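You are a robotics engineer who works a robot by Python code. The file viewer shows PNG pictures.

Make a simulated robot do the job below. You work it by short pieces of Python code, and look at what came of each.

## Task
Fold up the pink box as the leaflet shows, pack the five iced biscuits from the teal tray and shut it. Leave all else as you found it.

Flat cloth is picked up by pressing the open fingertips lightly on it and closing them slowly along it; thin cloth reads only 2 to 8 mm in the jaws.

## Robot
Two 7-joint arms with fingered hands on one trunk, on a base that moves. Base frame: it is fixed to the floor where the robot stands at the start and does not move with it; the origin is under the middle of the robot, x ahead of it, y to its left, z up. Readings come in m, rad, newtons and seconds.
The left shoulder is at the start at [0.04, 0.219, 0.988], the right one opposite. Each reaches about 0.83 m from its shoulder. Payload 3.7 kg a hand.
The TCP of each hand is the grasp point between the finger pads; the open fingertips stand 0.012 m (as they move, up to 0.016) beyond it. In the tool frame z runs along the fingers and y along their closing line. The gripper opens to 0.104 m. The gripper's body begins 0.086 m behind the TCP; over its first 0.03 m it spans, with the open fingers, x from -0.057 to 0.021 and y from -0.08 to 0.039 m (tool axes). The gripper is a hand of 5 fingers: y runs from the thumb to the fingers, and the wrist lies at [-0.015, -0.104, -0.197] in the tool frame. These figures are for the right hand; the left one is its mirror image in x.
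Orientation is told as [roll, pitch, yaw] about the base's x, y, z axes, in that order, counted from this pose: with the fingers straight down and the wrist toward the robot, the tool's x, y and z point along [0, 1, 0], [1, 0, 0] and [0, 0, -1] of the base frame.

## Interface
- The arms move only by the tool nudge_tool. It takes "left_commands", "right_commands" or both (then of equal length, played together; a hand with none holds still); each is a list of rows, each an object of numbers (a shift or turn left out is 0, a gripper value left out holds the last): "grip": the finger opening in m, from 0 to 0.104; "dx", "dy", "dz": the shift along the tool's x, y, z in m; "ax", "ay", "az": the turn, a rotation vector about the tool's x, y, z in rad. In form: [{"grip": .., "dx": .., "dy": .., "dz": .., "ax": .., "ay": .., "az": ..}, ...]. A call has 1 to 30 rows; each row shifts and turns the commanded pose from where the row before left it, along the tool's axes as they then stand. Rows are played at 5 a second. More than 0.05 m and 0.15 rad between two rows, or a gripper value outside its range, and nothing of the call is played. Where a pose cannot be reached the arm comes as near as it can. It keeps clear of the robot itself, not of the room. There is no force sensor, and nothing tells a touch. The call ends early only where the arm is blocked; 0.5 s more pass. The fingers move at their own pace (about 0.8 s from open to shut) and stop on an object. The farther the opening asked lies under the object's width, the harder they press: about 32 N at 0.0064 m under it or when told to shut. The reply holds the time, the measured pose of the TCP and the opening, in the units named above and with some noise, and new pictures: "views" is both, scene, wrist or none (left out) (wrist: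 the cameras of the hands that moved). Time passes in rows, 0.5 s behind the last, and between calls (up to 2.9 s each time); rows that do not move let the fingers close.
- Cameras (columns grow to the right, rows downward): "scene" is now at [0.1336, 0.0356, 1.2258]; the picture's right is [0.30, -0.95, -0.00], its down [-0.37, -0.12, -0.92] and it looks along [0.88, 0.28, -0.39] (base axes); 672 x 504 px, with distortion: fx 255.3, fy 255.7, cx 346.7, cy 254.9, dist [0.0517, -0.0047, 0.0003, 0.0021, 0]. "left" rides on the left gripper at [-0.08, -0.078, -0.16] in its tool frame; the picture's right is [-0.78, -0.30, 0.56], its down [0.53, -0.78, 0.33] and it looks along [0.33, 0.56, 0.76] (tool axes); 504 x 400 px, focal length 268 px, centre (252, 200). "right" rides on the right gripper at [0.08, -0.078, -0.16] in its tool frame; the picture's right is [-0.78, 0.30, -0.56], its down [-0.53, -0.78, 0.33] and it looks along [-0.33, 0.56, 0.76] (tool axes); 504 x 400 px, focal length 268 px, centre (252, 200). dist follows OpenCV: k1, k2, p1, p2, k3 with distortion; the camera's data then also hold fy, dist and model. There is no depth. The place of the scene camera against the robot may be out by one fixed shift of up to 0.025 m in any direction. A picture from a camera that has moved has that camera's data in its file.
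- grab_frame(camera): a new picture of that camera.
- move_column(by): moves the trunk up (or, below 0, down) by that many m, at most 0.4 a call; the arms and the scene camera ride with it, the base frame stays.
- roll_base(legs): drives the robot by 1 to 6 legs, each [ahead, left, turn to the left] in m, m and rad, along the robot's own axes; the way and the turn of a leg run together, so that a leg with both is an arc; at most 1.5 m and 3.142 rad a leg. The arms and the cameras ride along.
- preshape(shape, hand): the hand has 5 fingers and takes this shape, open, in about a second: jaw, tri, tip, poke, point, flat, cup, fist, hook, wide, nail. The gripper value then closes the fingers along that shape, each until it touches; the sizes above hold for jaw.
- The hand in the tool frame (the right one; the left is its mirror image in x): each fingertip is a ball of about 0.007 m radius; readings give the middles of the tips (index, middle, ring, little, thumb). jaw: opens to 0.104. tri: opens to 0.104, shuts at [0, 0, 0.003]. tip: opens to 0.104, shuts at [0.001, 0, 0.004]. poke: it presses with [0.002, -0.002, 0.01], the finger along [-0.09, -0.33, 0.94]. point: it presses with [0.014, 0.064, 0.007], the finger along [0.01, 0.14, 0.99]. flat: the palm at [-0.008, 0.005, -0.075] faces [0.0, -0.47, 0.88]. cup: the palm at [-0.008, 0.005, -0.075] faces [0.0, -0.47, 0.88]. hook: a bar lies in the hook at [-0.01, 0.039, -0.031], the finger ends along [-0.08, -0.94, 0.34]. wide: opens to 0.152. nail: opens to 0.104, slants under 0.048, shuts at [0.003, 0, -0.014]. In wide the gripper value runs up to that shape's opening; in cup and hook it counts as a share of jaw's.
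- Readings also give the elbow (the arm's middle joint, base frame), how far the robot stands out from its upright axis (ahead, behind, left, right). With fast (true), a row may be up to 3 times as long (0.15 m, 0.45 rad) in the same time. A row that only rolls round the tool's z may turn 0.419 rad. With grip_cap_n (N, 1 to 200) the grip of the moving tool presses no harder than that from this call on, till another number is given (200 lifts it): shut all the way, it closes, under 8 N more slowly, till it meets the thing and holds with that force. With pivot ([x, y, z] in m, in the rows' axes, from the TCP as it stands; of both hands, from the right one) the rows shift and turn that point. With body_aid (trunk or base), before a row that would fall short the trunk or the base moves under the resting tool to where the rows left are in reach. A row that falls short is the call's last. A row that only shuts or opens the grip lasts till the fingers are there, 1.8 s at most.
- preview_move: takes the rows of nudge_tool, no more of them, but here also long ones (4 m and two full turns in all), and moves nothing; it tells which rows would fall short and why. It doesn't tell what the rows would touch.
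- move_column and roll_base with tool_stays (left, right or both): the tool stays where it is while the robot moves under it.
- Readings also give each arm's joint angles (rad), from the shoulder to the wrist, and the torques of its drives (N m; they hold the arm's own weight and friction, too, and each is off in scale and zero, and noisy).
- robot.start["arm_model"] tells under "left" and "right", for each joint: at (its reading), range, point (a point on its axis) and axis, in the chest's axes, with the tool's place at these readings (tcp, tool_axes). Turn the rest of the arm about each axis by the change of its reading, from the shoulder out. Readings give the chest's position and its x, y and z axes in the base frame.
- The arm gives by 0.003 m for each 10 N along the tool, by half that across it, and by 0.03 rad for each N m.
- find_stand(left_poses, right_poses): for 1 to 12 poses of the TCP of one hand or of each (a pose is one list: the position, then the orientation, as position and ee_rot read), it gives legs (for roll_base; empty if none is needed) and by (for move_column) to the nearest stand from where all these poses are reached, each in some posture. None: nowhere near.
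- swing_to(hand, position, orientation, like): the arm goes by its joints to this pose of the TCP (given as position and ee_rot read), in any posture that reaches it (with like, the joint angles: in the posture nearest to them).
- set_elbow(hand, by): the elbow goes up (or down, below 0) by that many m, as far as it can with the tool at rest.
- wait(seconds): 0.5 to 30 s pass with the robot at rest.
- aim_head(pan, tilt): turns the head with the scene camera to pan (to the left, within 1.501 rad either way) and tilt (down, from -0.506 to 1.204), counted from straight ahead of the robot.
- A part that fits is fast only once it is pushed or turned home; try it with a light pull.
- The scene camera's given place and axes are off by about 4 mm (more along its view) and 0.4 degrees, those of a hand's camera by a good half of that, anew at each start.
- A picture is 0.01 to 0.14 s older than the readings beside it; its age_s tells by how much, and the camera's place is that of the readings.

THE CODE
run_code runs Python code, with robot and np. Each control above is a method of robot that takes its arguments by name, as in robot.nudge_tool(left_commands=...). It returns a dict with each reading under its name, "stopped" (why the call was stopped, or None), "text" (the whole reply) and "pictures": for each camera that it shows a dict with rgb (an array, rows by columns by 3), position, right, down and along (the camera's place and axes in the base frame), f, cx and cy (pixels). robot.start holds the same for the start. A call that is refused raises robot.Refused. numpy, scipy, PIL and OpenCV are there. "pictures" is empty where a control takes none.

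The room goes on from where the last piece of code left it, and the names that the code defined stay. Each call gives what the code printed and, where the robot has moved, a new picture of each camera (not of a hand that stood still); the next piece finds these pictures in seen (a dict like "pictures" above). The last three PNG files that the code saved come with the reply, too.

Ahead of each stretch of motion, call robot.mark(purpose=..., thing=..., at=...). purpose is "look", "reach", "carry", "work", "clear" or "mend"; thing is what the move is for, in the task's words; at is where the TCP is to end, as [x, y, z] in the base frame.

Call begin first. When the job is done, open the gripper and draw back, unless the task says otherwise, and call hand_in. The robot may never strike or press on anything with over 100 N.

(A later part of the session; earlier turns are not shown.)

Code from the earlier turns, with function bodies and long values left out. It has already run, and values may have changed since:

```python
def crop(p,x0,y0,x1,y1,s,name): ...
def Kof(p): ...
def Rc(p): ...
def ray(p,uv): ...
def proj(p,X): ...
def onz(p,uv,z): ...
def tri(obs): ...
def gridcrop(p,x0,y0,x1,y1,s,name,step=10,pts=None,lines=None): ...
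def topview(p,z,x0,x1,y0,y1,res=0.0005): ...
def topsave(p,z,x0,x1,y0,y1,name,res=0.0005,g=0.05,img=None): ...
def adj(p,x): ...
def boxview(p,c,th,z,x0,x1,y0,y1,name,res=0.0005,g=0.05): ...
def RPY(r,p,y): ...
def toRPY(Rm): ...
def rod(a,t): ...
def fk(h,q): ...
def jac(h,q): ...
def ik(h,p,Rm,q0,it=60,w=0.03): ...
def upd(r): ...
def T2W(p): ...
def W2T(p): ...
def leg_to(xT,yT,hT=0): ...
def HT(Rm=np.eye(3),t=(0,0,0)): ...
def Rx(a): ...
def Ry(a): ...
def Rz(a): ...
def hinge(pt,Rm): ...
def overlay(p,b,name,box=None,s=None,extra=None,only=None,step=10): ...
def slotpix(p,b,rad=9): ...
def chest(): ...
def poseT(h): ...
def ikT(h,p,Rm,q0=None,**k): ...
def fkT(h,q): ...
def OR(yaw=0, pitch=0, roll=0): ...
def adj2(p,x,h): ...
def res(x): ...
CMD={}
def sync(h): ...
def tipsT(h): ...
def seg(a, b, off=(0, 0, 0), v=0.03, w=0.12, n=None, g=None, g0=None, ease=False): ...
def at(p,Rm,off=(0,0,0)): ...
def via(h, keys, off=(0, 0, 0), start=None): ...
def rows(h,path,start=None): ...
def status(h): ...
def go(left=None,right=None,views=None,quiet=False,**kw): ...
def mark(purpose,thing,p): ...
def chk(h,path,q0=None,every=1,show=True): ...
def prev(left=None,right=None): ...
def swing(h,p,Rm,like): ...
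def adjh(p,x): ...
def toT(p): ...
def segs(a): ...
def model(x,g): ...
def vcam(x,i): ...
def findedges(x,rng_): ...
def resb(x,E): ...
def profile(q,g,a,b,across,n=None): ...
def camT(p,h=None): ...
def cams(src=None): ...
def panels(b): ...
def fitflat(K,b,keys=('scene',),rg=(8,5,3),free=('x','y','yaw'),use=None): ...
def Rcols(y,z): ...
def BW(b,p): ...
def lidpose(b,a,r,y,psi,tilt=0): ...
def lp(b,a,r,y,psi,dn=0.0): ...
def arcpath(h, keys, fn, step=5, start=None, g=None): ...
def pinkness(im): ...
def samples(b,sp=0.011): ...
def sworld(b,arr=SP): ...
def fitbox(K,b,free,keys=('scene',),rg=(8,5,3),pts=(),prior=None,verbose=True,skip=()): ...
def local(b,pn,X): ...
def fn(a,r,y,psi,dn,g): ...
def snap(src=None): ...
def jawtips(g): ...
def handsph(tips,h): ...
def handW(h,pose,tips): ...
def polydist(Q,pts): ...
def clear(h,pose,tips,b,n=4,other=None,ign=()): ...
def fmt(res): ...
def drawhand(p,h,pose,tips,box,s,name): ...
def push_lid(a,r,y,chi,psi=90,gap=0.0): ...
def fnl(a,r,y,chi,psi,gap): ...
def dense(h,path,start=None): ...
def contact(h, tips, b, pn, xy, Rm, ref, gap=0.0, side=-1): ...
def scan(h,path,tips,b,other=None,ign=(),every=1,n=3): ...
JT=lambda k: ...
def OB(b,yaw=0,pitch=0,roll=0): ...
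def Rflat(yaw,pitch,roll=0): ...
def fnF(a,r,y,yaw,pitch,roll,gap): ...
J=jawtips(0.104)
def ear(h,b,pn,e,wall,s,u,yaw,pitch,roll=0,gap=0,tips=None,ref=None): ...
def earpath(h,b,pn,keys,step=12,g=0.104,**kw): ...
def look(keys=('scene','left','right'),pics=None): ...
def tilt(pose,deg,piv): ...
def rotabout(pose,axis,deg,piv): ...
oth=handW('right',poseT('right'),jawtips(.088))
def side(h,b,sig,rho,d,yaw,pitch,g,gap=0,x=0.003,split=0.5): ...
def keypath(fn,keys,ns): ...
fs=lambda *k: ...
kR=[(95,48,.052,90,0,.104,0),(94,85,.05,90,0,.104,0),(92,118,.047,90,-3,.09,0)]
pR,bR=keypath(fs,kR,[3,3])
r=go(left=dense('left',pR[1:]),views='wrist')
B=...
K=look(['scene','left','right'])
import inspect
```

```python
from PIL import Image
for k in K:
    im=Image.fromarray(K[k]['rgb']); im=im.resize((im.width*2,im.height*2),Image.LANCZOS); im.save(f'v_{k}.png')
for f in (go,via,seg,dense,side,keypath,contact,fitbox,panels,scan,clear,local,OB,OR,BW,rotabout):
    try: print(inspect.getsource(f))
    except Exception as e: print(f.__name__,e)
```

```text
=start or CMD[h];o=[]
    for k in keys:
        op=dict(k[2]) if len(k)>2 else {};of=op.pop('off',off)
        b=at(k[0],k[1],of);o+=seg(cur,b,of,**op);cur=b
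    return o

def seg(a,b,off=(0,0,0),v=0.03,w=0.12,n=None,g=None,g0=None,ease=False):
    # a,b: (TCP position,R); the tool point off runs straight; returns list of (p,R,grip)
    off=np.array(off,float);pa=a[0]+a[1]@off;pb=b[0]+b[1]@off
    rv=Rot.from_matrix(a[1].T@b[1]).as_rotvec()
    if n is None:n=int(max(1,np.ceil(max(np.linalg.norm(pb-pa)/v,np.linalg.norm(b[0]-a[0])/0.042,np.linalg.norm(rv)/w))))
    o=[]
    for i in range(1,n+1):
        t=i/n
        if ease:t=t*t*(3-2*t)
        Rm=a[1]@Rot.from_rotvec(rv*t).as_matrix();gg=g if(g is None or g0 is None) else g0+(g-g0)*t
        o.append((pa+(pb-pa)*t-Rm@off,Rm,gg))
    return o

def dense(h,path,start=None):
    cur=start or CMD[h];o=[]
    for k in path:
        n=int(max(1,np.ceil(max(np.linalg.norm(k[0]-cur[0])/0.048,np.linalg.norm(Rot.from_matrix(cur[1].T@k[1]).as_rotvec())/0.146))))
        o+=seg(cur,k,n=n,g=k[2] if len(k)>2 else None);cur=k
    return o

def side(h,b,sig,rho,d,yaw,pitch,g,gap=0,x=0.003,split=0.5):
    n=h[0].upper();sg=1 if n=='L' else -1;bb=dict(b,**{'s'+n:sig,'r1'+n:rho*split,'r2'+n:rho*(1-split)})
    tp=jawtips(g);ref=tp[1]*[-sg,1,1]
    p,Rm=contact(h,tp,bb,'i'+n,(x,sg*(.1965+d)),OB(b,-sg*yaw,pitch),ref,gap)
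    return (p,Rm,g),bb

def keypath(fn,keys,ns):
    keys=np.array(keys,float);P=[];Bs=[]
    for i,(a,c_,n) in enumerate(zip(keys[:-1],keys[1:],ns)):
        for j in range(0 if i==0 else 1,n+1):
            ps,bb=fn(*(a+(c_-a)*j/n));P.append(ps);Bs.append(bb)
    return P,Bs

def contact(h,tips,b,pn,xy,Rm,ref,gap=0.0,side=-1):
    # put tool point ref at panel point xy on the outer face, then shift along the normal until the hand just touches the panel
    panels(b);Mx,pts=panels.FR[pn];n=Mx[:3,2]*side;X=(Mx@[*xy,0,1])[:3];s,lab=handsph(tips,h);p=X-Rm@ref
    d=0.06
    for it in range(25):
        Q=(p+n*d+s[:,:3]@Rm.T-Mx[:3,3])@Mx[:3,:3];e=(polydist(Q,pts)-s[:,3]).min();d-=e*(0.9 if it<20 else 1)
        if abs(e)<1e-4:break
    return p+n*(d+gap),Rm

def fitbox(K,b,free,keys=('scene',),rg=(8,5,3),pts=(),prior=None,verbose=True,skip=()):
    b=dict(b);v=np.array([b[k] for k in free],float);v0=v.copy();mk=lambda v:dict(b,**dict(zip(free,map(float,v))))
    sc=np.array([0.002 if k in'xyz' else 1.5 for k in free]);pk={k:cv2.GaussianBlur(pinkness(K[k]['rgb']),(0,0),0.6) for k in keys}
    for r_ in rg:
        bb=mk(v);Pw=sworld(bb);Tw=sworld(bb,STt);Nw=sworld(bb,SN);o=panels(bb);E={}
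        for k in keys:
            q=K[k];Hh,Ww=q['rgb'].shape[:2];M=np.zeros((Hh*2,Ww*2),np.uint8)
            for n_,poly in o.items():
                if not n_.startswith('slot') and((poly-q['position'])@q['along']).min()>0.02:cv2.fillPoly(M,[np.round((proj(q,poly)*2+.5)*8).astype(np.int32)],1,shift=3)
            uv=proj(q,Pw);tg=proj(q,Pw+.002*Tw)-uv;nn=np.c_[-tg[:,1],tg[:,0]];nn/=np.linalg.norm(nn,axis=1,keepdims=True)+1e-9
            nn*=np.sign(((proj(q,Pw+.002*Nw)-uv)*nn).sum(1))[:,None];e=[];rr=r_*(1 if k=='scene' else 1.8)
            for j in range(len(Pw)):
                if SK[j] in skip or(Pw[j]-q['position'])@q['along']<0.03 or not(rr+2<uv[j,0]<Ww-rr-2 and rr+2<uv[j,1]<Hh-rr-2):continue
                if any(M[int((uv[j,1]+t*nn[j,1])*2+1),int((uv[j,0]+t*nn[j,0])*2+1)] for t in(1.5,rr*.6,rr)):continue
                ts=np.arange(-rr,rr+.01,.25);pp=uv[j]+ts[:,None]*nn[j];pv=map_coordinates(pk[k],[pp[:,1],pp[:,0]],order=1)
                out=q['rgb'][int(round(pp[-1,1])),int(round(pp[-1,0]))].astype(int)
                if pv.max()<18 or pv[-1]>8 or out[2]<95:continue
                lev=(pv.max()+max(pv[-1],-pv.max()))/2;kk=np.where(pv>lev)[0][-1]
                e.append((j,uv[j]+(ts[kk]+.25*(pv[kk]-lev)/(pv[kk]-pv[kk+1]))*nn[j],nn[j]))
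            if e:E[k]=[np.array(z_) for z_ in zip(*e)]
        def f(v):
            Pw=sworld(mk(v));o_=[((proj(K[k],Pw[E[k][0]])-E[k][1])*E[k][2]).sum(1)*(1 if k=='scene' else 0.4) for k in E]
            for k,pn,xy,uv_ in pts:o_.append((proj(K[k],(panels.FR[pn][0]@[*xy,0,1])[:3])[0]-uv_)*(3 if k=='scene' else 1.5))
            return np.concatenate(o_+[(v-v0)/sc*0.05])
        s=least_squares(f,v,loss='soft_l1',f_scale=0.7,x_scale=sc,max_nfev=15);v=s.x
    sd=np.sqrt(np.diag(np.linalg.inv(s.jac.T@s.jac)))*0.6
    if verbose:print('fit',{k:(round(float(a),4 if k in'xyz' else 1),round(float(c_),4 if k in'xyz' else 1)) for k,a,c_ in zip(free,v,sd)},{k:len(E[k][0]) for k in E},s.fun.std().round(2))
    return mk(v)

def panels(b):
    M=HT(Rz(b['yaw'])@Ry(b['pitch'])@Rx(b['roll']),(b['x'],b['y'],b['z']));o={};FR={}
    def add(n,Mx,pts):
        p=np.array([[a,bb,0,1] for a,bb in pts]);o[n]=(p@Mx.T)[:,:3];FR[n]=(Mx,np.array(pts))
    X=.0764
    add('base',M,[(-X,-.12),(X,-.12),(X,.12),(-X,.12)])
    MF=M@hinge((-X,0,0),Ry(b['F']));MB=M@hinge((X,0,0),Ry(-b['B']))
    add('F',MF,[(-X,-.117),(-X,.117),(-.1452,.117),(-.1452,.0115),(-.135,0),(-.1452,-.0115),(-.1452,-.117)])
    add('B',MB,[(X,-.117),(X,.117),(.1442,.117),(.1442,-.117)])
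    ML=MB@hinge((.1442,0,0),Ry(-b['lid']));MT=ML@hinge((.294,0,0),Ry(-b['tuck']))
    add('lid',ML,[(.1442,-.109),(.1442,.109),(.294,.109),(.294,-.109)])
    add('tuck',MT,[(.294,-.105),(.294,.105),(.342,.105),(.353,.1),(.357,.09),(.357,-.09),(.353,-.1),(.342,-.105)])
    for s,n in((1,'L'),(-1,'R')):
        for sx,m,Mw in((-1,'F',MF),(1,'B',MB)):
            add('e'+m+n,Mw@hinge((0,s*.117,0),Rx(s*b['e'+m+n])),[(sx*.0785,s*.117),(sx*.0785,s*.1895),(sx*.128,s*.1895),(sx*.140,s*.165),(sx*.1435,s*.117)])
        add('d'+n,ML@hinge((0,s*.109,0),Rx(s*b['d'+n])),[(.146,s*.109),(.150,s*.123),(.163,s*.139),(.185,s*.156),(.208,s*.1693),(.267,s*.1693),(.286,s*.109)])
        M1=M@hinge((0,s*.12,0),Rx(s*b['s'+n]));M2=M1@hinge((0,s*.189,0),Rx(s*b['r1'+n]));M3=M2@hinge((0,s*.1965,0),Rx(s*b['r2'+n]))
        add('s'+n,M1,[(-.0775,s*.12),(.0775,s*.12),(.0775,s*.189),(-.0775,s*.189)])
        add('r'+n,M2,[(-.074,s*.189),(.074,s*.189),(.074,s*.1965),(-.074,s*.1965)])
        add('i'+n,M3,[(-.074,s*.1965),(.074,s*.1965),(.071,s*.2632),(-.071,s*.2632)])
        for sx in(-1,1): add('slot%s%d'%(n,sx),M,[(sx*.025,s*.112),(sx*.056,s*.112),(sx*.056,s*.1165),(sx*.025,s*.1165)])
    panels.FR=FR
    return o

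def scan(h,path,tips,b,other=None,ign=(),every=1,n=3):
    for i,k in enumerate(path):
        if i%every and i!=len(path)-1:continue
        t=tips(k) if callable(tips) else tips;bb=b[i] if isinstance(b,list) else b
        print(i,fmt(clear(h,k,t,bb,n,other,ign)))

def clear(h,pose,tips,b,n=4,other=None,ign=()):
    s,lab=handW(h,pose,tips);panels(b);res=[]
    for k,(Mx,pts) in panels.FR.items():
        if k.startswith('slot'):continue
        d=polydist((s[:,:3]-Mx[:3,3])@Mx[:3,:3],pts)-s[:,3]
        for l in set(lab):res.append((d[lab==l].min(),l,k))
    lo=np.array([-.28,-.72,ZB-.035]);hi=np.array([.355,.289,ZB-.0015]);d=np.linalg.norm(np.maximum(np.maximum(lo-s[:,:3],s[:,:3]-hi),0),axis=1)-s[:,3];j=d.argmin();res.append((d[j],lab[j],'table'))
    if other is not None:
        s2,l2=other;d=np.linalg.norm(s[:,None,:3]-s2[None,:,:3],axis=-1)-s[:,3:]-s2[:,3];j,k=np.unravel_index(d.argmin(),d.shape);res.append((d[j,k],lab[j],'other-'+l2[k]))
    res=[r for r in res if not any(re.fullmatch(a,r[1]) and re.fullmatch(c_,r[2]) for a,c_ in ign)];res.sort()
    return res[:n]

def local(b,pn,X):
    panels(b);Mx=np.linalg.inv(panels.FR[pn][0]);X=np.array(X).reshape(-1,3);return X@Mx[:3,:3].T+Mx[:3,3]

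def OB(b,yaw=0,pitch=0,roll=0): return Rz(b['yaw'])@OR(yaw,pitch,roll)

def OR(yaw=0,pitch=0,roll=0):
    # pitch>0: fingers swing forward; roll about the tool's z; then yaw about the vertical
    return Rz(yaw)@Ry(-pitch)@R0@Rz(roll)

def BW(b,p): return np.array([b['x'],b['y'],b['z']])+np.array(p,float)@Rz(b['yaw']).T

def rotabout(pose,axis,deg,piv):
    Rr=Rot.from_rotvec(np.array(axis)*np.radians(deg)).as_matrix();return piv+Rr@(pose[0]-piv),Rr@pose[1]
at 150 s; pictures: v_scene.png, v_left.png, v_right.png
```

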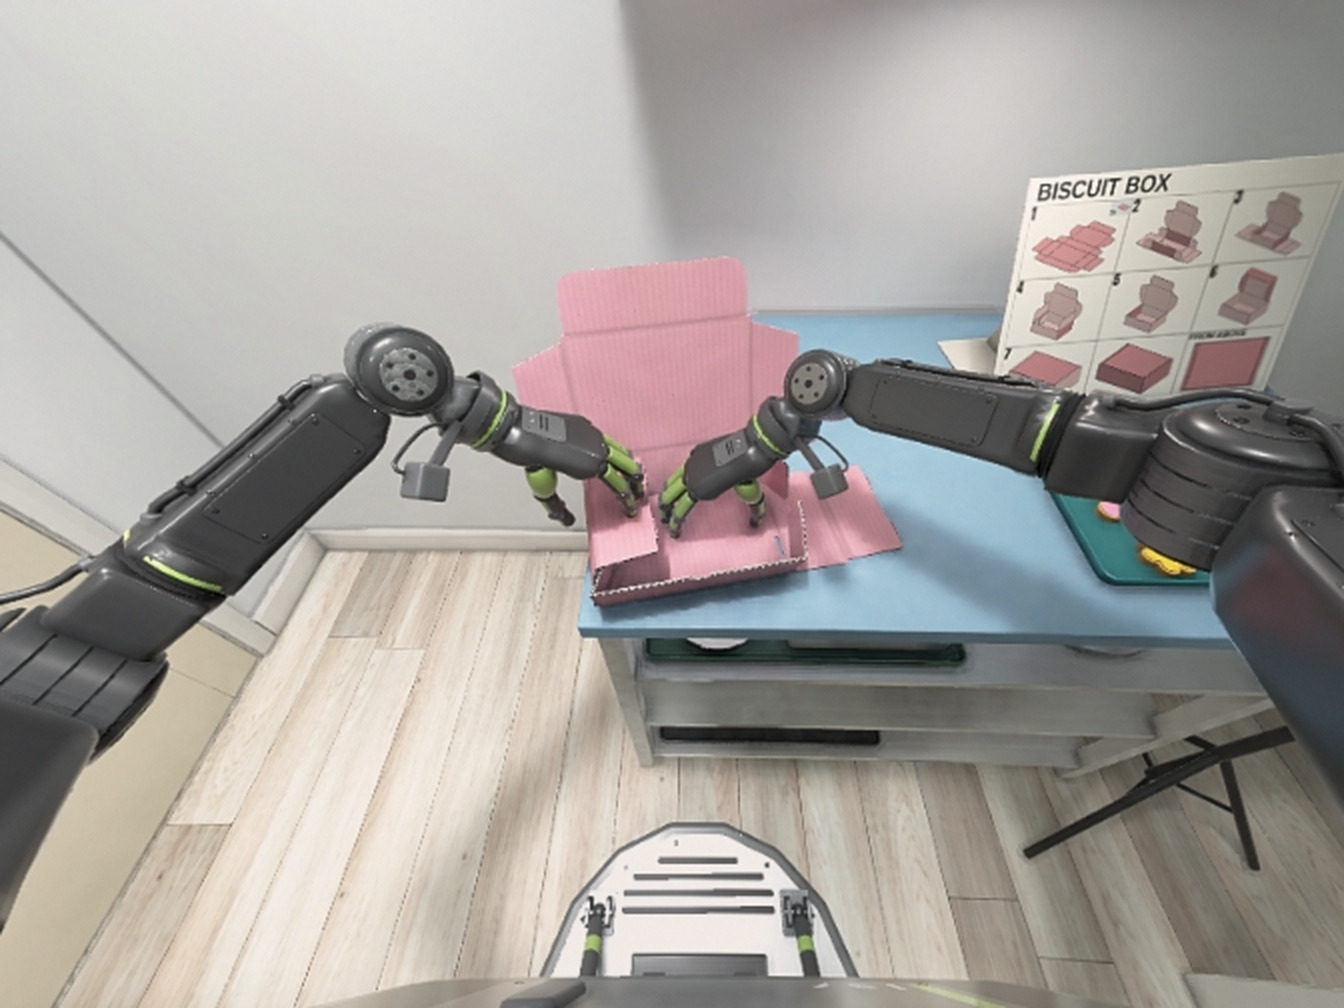

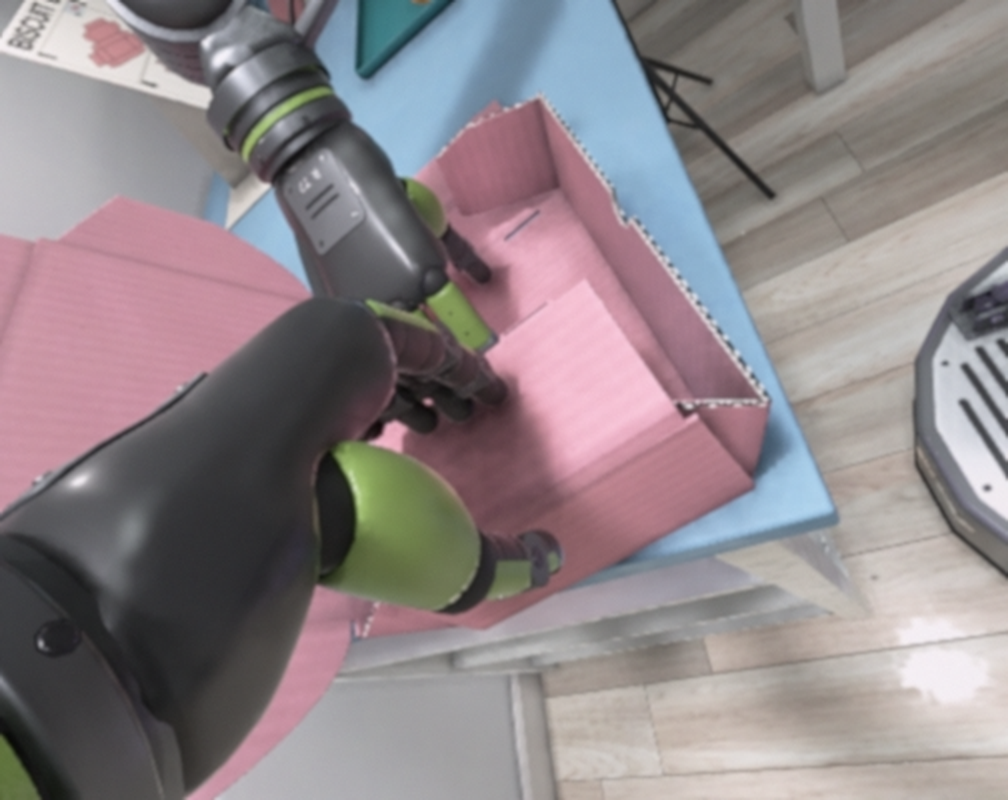

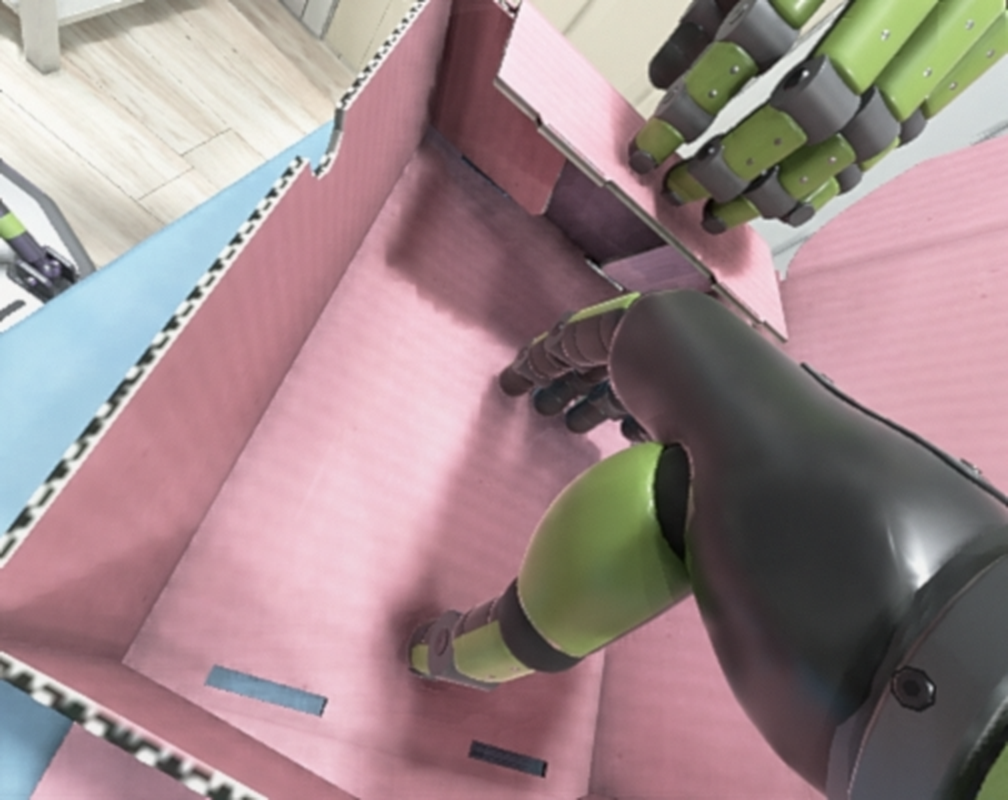

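```python
b0=dict(B,r1L=40,r2L=40,eFL=112,eBL=116)
pts=[('right','iL',(-.071,.2632),(248.5,40.5)),('right','iL',(.071,.2632),(393,168.5)),('left','iL',(-.071,.2632),(293.3,140.3)),
     ('left','sL',(-.0775,.189),(347.3,208.3)),('left','sL',(-.0775,.12),(376.3,243.8)),('right','eFL',(-.0785,.1895),(270.5,106.3))]
b1=fitbox(K,b0,['x','y','yaw','F','B','sL','r1L','r2L','eFL'],keys=('scene','left','right'),rg=(4,3),pts=pts,skip=('eBL',))
overlay(K['right'],b1,'o_r.png',box=(180,0,440,200),s=5)
overlay(K['left'],b1,'o_l.png',box=(170,100,420,340),s=5)
overlay(K['scene'],b1,'o_s.png',box=(250,200,460,320),s=6)
tl=tipsT('left');print(tl)
print(local(b1,'iL',tl).round(4)); print(local(b1,'base',tl).round(4))
o=panels(b1)
for k in ('eFL','eBL','sL','rL','iL'): print(k,local(b1,'base',o[k]).round(4).tolist())
print(CMD['left'],poseT('left'))
```

```text
fit {'x': (-0.1544, 0.0002), 'y': (0.1751, 0.0002), 'yaw': (11.4, 0.1), 'F': (71.5, 0.3), 'B': (69.6, 0.2), 'sL': (96.0, 0.2), 'r1L': (52.3, 2.6), 'r2L': (25.1, 2.7), 'eFL': (118.4, 0.7)} {'scene': 146, 'left': 97, 'right': 43} 0.75
[[-0.1838  0.2347  0.9103]
 [-0.1673  0.2347  0.9106]
 [-0.1497  0.237   0.9138]
 [-0.1346  0.2398  0.9313]
 [-0.1932  0.3117  0.9051]]
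[[-0.0171  0.2401 -0.0103]
 [-0.0009  0.2433 -0.0102]
 [ 0.0169  0.2449 -0.0133]
 [ 0.0322  0.2472 -0.0306]
 [-0.011   0.1626 -0.0139]]
[[-0.0171  0.0643  0.0877]
 [-0.0009  0.061   0.088 ]
 [ 0.0169  0.0598  0.0912]
 [ 0.0322  0.0595  0.1087]
 [-0.011   0.1416  0.0825]]
eFL [[-0.0771, 0.117, 0.002], [-0.0166, 0.0825, 0.0222], [-0.0323, 0.0825, 0.0692], [-0.0566, 0.0941, 0.0737], [-0.0977, 0.117, 0.0636]]
eBL [[0.0771, 0.117, 0.002], [0.0161, 0.0852, 0.0247], [0.0333, 0.0852, 0.0711], [0.0582, 0.096, 0.0747], [0.0998, 0.117, 0.0629]]
sL [[-0.0775, 0.12, 0.0], [0.0775, 0.12, 0.0], [0.0775, 0.1128, 0.0686], [-0.0775, 0.1128, 0.0686]]
rL [[-0.074, 0.1128, 0.0686], [0.074, 0.1128, 0.0686], [0.074, 0.1064, 0.0726], [-0.074, 0.1064, 0.0726]]
iL [[-0.074, 0.1064, 0.0726], [0.074, 0.1064, 0.0726], [0.071, 0.0401, 0.0801], [-0.071, 0.0401, 0.0801]]
[array([-0.1864,  0.2886,  0.8858]), array([[ 0.98  ,  0.1988, -0.0104],
       [ 0.1991, -0.9786,  0.0513],
       [ 0.    , -0.0523, -0.9986]])] (array([-0.1873,  0.2834,  0.9121]), array([[ 0.981 ,  0.1931,  0.0168],
       [ 0.1935, -0.9807, -0.0283],
       [ 0.011 ,  0.031 , -0.9995]]))
at 150 s; pictures: o_r.png, o_l.png, o_s.png
```

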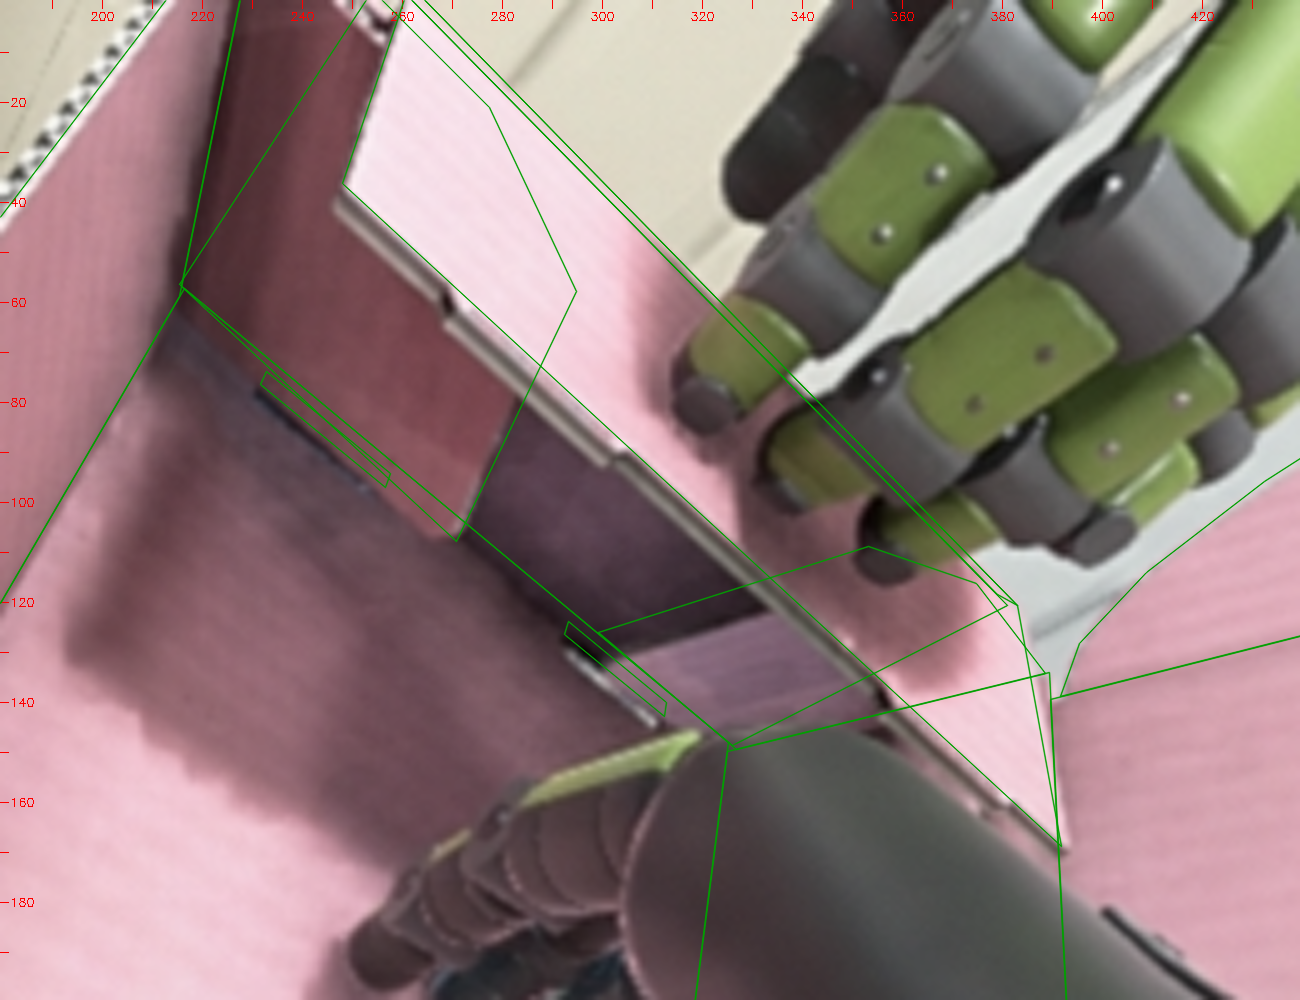

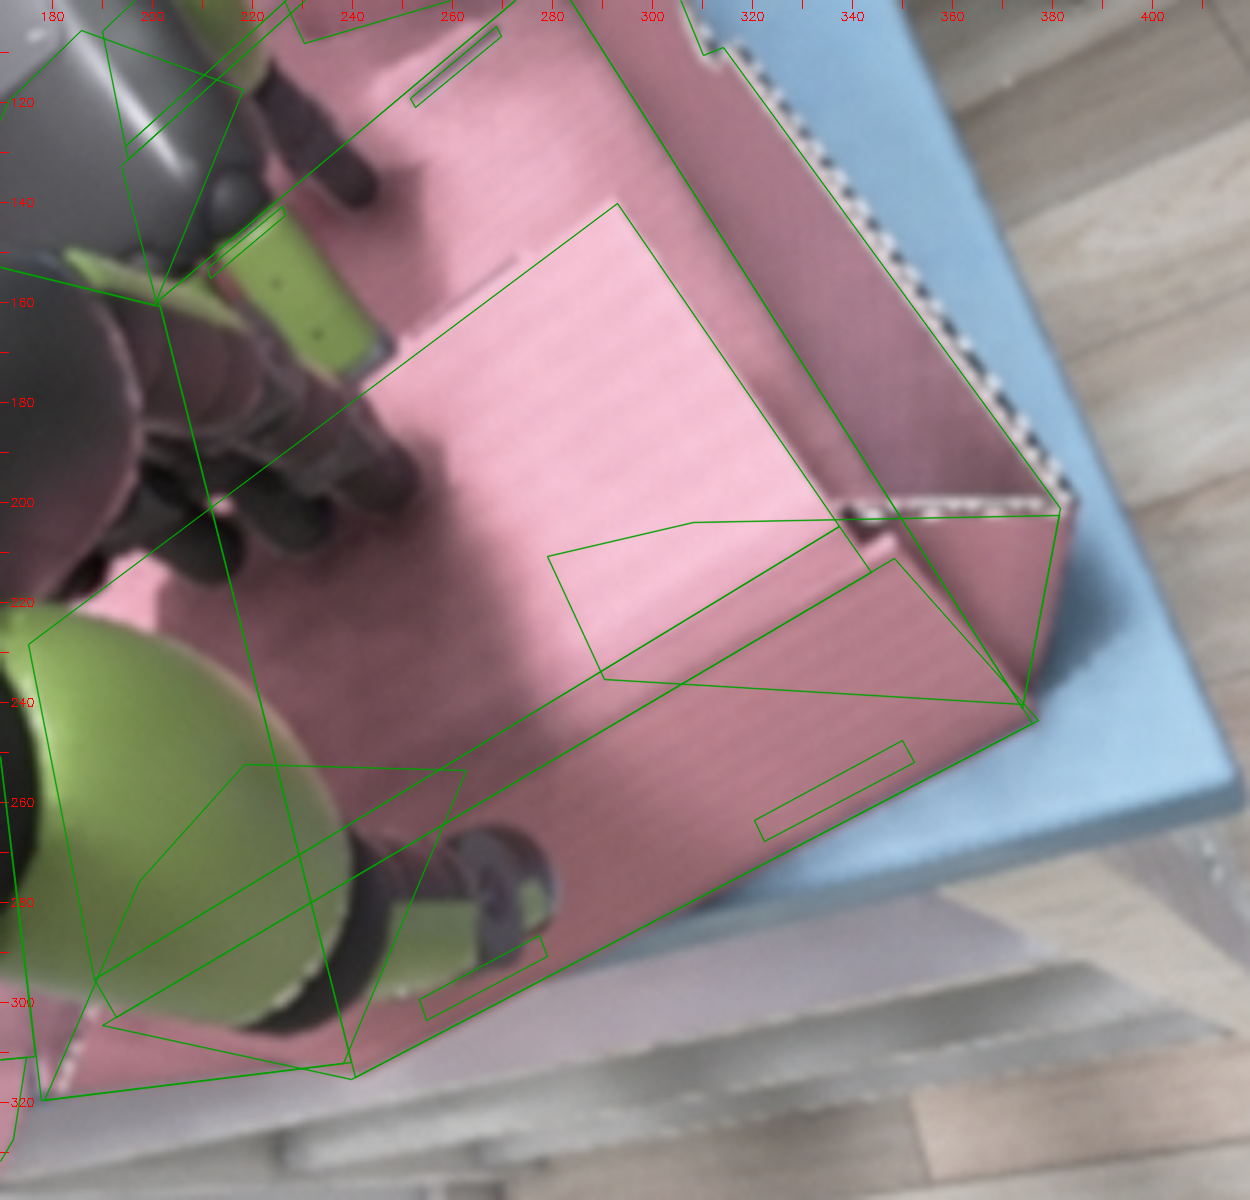

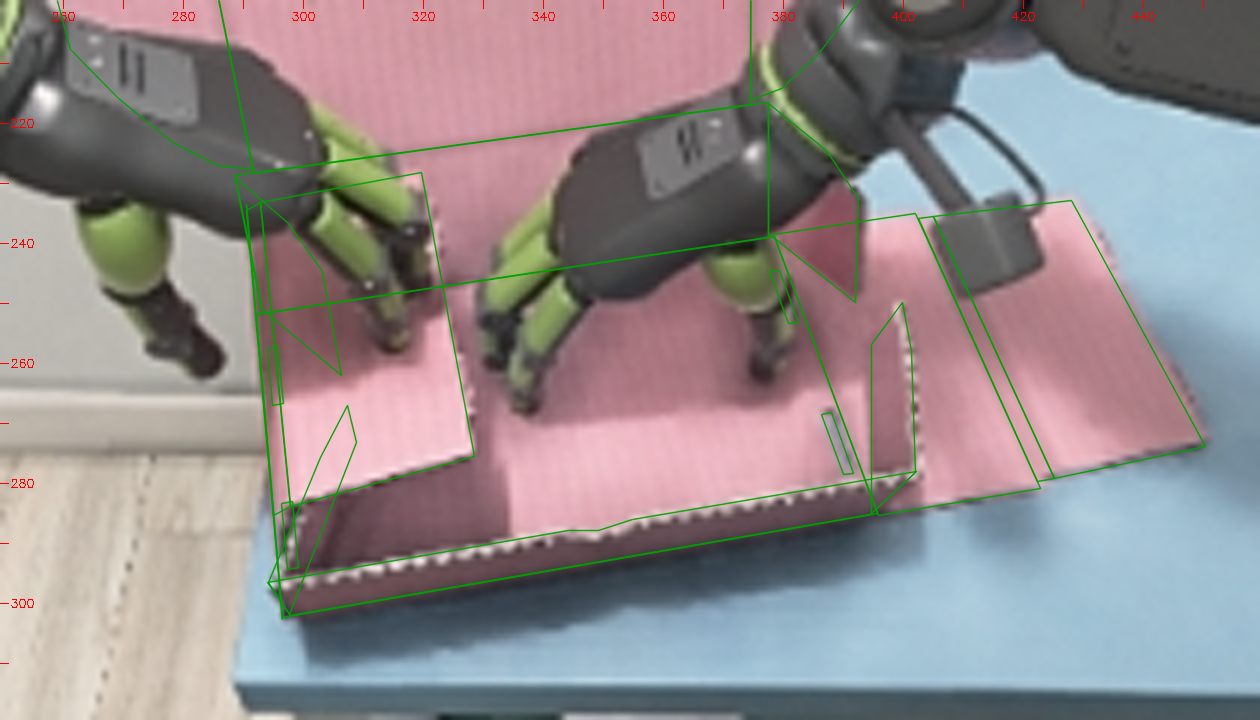

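```python
B=dict(b1,r1L=40,r2L=37.4,eBL=115)
print(J,JT)
for g in (0.104,0.08,0.058,0.04,0.02,0.006,0.0): print(g,np.round(jawtips(g),4).tolist())
```

```text
[[ 0.006  0.059  0.003]
 [-0.011  0.059  0.004]
 [-0.028  0.06   0.   ]
 [-0.043  0.057 -0.019]
 [ 0.    -0.06   0.002]] <function <lambda> at 0x7fc0f9a5ade0>
0.104 [[0.006, 0.059, 0.003], [-0.011, 0.059, 0.004], [-0.028, 0.06, 0.0], [-0.043, 0.057, -0.019], [0.0, -0.06, 0.002]]
0.08 [[0.006, 0.047, 0.0032], [-0.011, 0.047, 0.004], [-0.0278, 0.048, 0.0], [-0.0428, 0.0462, -0.0174], [0.0, -0.048, 0.0022]]
0.058 [[0.006, 0.036, 0.0034], [-0.011, 0.036, 0.004], [-0.0276, 0.037, 0.0], [-0.0426, 0.0362, -0.0159], [0.0, -0.037, 0.0024]]
0.04 [[0.006, 0.027, 0.0036], [-0.011, 0.027, 0.004], [-0.0274, 0.028, 0.0], [-0.0424, 0.0281, -0.0147], [0.0, -0.028, 0.0026]]
0.02 [[0.006, 0.017, 0.0038], [-0.011, 0.017, 0.004], [-0.0272, 0.018, 0.0], [-0.0422, 0.019, -0.0133], [0.0, -0.018, 0.0028]]
0.006 [[0.006, 0.01, 0.0039], [-0.011, 0.01, 0.004], [-0.0271, 0.011, 0.0], [-0.0421, 0.0127, -0.0124], [0.0, -0.011, 0.0029]]
0.0 [[0.006, 0.007, 0.004], [-0.011, 0.007, 0.004], [-0.027, 0.008, 0.0], [-0.042, 0.01, -0.012], [0.0, -0.008, 0.003]]
at 150 s; pictures: none, as the robot has not moved
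```

```python
ZBIAS={'left':0.0025,'right':-0.0015}
def pinch(h,b,sig,rho,d,zt,gt=0,gf=0,x=0.003,split=0.5,g=None,roll=0):
    # middle fingertip on the inner panel d past its crease, thumb on the outer wall zt up; gaps gt, gf
    n=h[0].upper();sg=1 if n=='L' else -1;bb=dict(b,**{'s'+n:sig,'r1'+n:rho*split,'r2'+n:rho*(1-split)});panels(bb)
    Pf=(panels.FR['i'+n][0]@[x,sg*(.1965+d),-(.0078+gf),1])[:3];Pt=(panels.FR['s'+n][0]@[x,sg*(.12+zt),-(.0083+gt),1])[:3]
    D=np.linalg.norm(Pf-Pt);g=D-0.015 if g is None else g;tp=jawtips(g);v=tp[1]-tp[4]
    dv=(Pf-Pt)@Rz(b['yaw']);pit=np.degrees(np.arctan2(dv[2],-sg*dv[1])+np.arctan2(v[2],v[1]))
    Rm=OB(b,-sg*90,pit,roll);p=Pf-Rm@(tp[1]*[-sg,1,1])+[0,0,ZBIAS[h]]
    return (p,Rm,g),bb,pit
for k in [(89,75,.047,.05),(91,75,.047,.05),(92,95,.046,.046),(92,120,.044,.042),(92,145,.044,.04),(92,165,.045,.04),(91,178,.045,.04)]:
    ps,bb,pit=pinch('left',dict(B,F=88,B=90,eFL=90,eBL=90),*k)
    print(k,'g %.3f pit %.0f'%(ps[2],pit),ps[0].round(3),fmt(clear('left',ps,jawtips(ps[2]),bb,5,other=handW('right',poseT('right'),jawtips(.088)))))
    chk('left',[ps])
```

```text
(89, 75, 0.047, 0.05) g 0.057 pit 41 [-0.183  0.275  0.901] tip4/sL -1  tip1/iL 2  tip0/iL 2  tip4/eFL 3  tip2/iL 6
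0 [-0.183  0.275  0.901] [ 0.41  0.64 -0.4   1.53  2.   -1.12 -1.32] err 0.000 0.00 mg 0.87 [-0.49  0.55  0.96]
(91, 75, 0.047, 0.05) g 0.057 pit 39 [-0.182  0.272  0.9  ] tip4/sL -1  tip4/eFL 1  tip1/iL 2  tip0/iL 2  tip2/iL 6
0 [-0.182  0.272  0.9  ] [ 0.42  0.65 -0.43  1.55  1.96 -1.11 -1.28] err 0.000 0.00 mg 0.90 [-0.49  0.56  0.96]
(92, 95, 0.046, 0.046) g 0.053 pit 27 [-0.181  0.269  0.889] tip4/sL -1  tip4/eFL 1  tip1/iL 2  tip0/iL 2  tip2/iL 6
0 [-0.181  0.269  0.889] [ 0.52  0.69 -0.56  1.61  1.78 -1.09 -1.09] err 0.000 0.00 mg 0.90 [-0.47  0.56  0.98]
(92, 120, 0.044, 0.042) g 0.044 pit 15 [-0.182  0.27   0.877] tip4/sL -1  tip4/eFL 1  tip1/iL 1  tip0/iL 2  tip2/iL 5
0 [-0.182  0.27   0.877] [ 0.64  0.69 -0.68  1.65  1.58 -1.14 -0.89] err 0.000 0.00 mg 0.86 [-0.45  0.56  1.  ]
(92, 145, 0.044, 0.04) g 0.032 pit -1 [-0.183  0.274  0.868] tip4/sL -1  tip1/iL 1  tip0/iL 1  tip4/eFL 1  thumb/sL 3
0 [-0.183  0.274  0.868] [ 0.79  0.65 -0.83  1.66  1.37 -1.28 -0.68] err 0.000 0.00 mg 0.73 [-0.42  0.55  1.02]
(92, 165, 0.045, 0.04) g 0.022 pit -18 [-0.184  0.279  0.862] tip4/sL -1  tip1/iL -0  thumb/sL -0  tip0/iL -0  tip4/eFL 1
0 [-0.184  0.279  0.862] [ 0.96  0.56 -1.04  1.61  1.23 -1.46 -0.51] err 0.000 0.00 mg 0.55 [-0.38  0.53  1.04]
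(91, 178, 0.045, 0.04) g 0.015 pit -31 [-0.185  0.284  0.86 ] thumb/sL -4  thumb/rL -2  tip1/iL -1  tip4/sL -1  tip0/iL -1
0 [-0.185  0.284  0.86 ] [ 1.07  0.48 -1.18  1.54  1.17 -1.58 -0.43] err 0.000 0.00 mg 0.43 [-0.35  0.5   1.06]
at 150 s; pictures: none, as the robot has not moved
```

```python
psA,bA,pitA=pinch('left',B,90,75,.048,.05)
def midoff(h,g): return jawtips(g)[1]*[-1 if h=='left' else 1,1,1]
PfA=psA[0]+psA[1]@midoff('left',psA[2])
p0,R0_=poseT('left');Pf0=tipsT('left')[1]
R1=OB(B,-90,14)
path=seg(CMD['left'],(p0+[0,0,0.001],R0_),n=3)
k1=at(PfA,R1,midoff('left',0.096))
path+=seg((p0+[0,0,0.001],R0_),k1,n=3,g=0.096)
mark('mend','left side wall of the pink box',k1[0])
r=go(left=path,views='both')
K=look(['scene','left','right']);status('right')
```

```text
t 152.9 chest z 1.1889
left p [-0.1878  0.297   0.9125] err [-0.8399  0.5217  1.9002] rot [-0.1  0.1  0. ] grip 0.092 
  q [0.663, 0.78, -0.637, 1.737, 1.639, -1.197, -0.836] tq [10.99, 5.49, 5.43, 2.42, 0.62, 0.52, 0.4] 
  tips [[-0.0058, 0.0559, 0.0039], [0.0108, 0.0555, 0.0023], [0.0279, 0.0546, 0.0002], [0.043, 0.0543, -0.0181], [0.0006, -0.0555, 0.0027]]
right p [-0.1428  0.137   0.8335] err [0.8509 3.0961 8.8834] rot [ 2.1 -0.5  0.2] grip 0.0848 
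  q [1.3, 0.4, -1.648, 1.225, 1.984, -0.925, -1.112] tq [8.13, -0.76, 1.66, -0.42, -1.39, 0.23, -0.41] 
  tips [[0.0064, 0.051, 0.0034], [-0.0112, 0.0508, 0.0038], [-0.0266, 0.0515, -0.0004], [-0.0431, 0.0514, -0.0155], [-0.0008, -0.0529, 0.0018]]
at 153 s; pictures: scene, left
```

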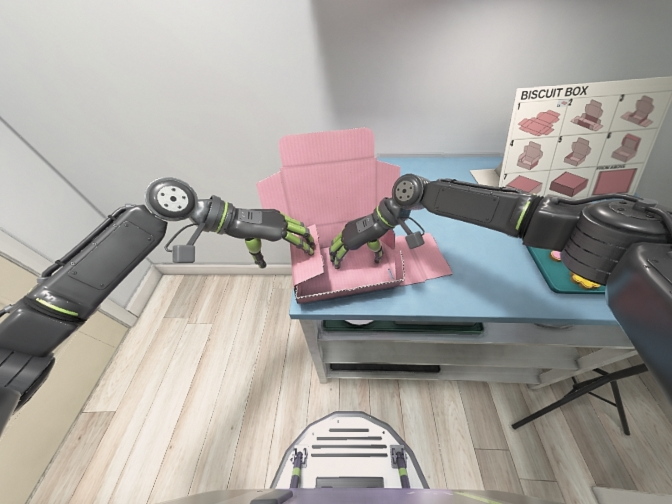

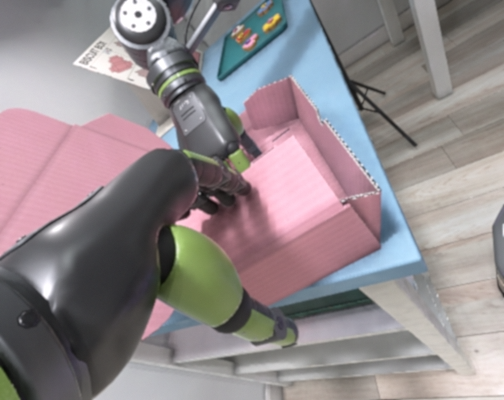

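```python
def zoom(cam,box,s,name,step=10): gridcrop(K[cam],*box,s,name,step=step)
zoom('right',(180,0,440,200),5,'o_r.png');zoom('left',(170,80,420,320),5,'o_l.png');zoom('scene',(250,200,460,320),6,'o_s.png')
```

```text
at 153 s; pictures: o_r.png, o_l.png, o_s.png
```

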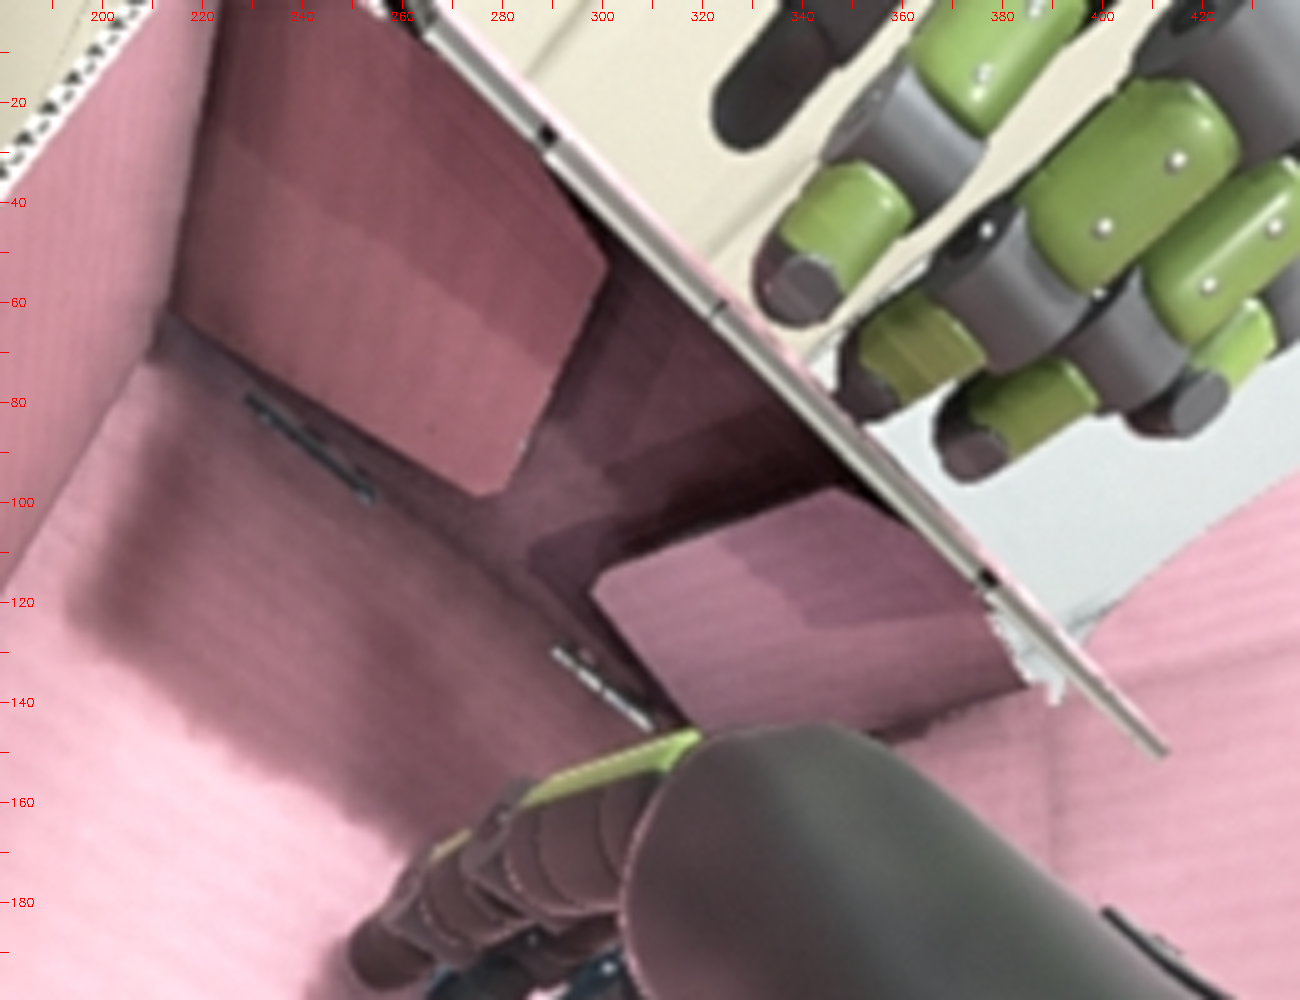

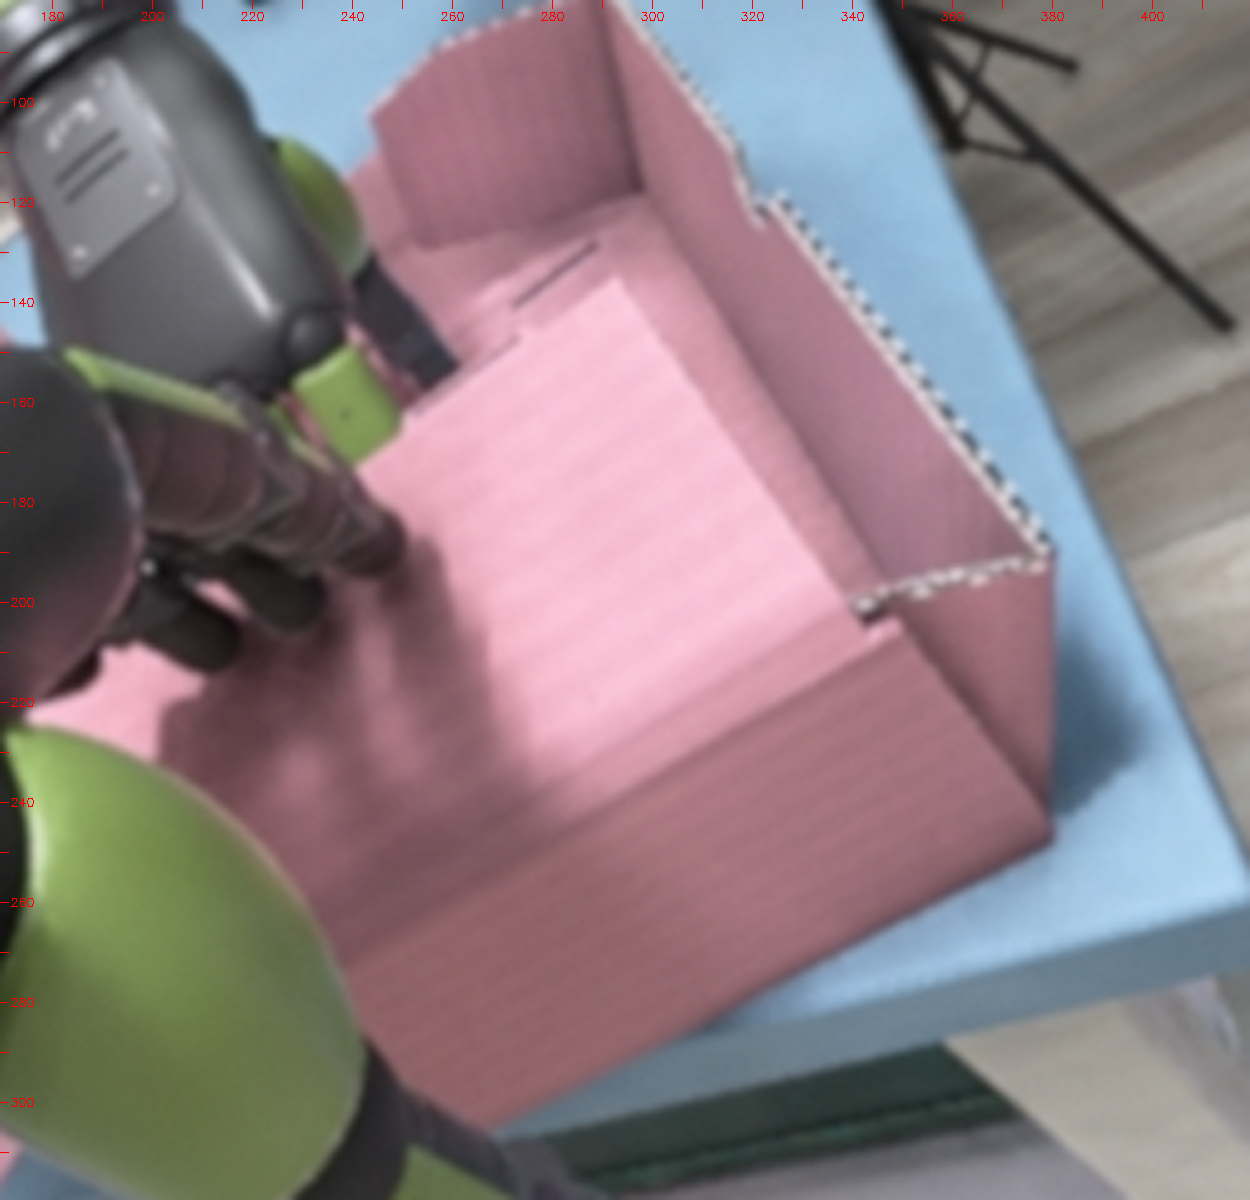

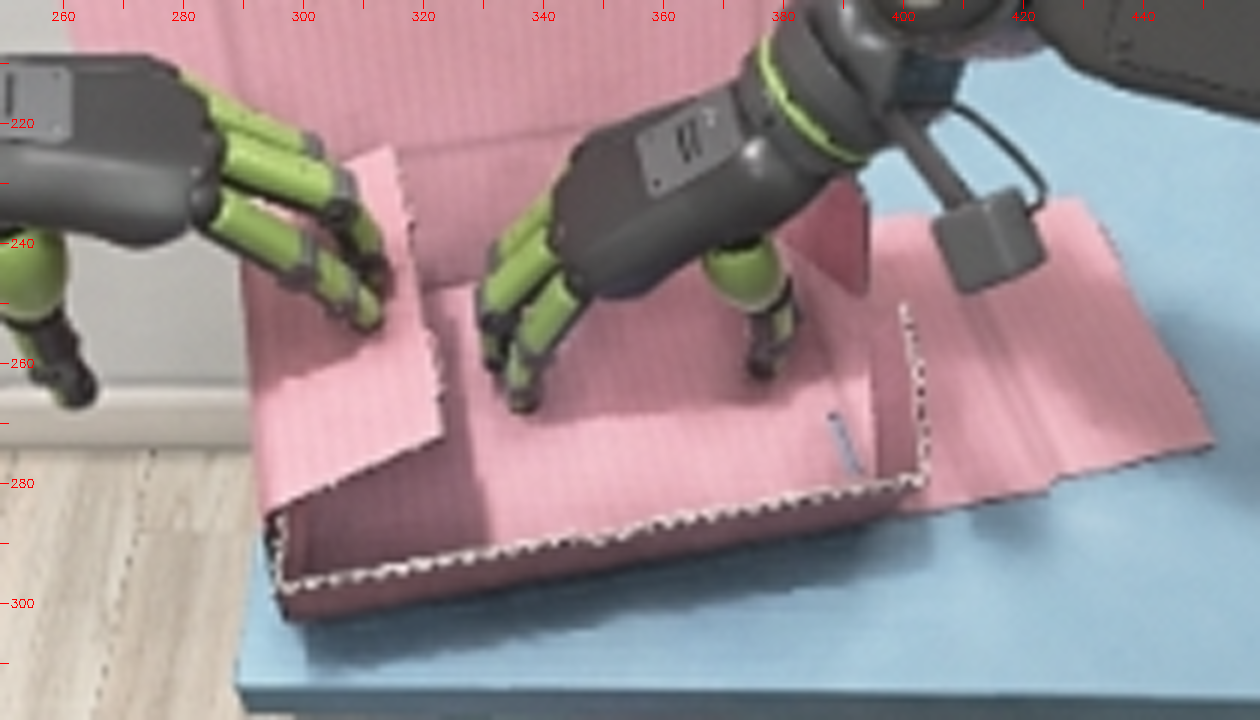

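```python
b0=dict(B,sL=91,r1L=35,r2L=35,eFL=100,eBL=102)
pts=[('right','iL',(.071,.2632),(412.5,149.5)),('left','iL',(-.071,.2632),(292.3,135)),('scene','iL',(-.071,.2632),(323.3,271.7)),('scene','iL',(.071,.2632),(314.5,223.6)),
     ('left','sL',(-.0775,.189),(349.3,206.5)),('left','sL',(-.0775,.12),(380.3,247.5)),('right','eFL',(-.0785,.1895),(278,101)),('right','eFL',(-.128,.1895),(301,52)),
     ('right','eBL',(.0785,.1895),(296.5,116)),('right','eBL',(.128,.1895),(346,96.5))]
b1=fitbox(K,b0,['x','y','yaw','F','B','sL','r1L','r2L','eFL','eBL'],keys=('scene','left','right'),rg=(4,3),pts=pts)
overlay(K['right'],b1,'o_r.png',box=(180,0,440,200),s=4)
overlay(K['left'],b1,'o_l.png',box=(170,100,420,340),s=4)
tl=tipsT('left')
print(local(b1,'iL',tl).round(4)); print(local(b1,'base',tl).round(4))
o=panels(b1)
for k in ('eFL','eBL','sL','rL','iL'): print(k,local(b1,'base',o[k]).round(4).tolist())
```

```text
fit {'x': (-0.1537, 0.0002), 'y': (0.1742, 0.0002), 'yaw': (11.4, 0.1), 'F': (72.2, 0.2), 'B': (69.5, 0.2), 'sL': (90.5, 0.3), 'r1L': (42.9, 2.8), 'r2L': (26.0, 2.9), 'eFL': (103.9, 0.6), 'eBL': (105.9, 0.4)} {'scene': 127, 'left': 89, 'right': 38} 0.7
[[-0.015   0.245  -0.0088]
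 [ 0.0016  0.2448 -0.0104]
 [ 0.0187  0.2441 -0.0125]
 [ 0.0339  0.2459 -0.0307]
 [-0.0086  0.1344 -0.0225]]
[[-0.015   0.0719  0.0997]
 [ 0.0016  0.0727  0.1011]
 [ 0.0187  0.0741  0.1029]
 [ 0.0339  0.0788  0.1205]
 [-0.0086  0.1802  0.0737]]
eFL [[-0.077, 0.117, 0.002], [-0.0101, 0.0996, 0.0235], [-0.0252, 0.0996, 0.0707], [-0.0515, 0.1054, 0.0748], [-0.0969, 0.117, 0.0639]]
eBL [[0.0771, 0.117, 0.002], [0.0118, 0.0971, 0.0264], [0.0292, 0.0971, 0.0728], [0.0555, 0.1038, 0.0757], [0.0999, 0.117, 0.0628]]
sL [[-0.0775, 0.12, 0.0], [0.0775, 0.12, 0.0], [0.0775, 0.1194, 0.069], [-0.0775, 0.1194, 0.069]]
rL [[-0.074, 0.1194, 0.069], [0.074, 0.1194, 0.069], [0.074, 0.1142, 0.0744], [-0.074, 0.1142, 0.0744]]
iL [[-0.074, 0.1142, 0.0744], [0.074, 0.1142, 0.0744], [0.071, 0.0518, 0.0979], [-0.071, 0.0518, 0.0979]]
at 153 s; pictures: o_r.png, o_l.png
```

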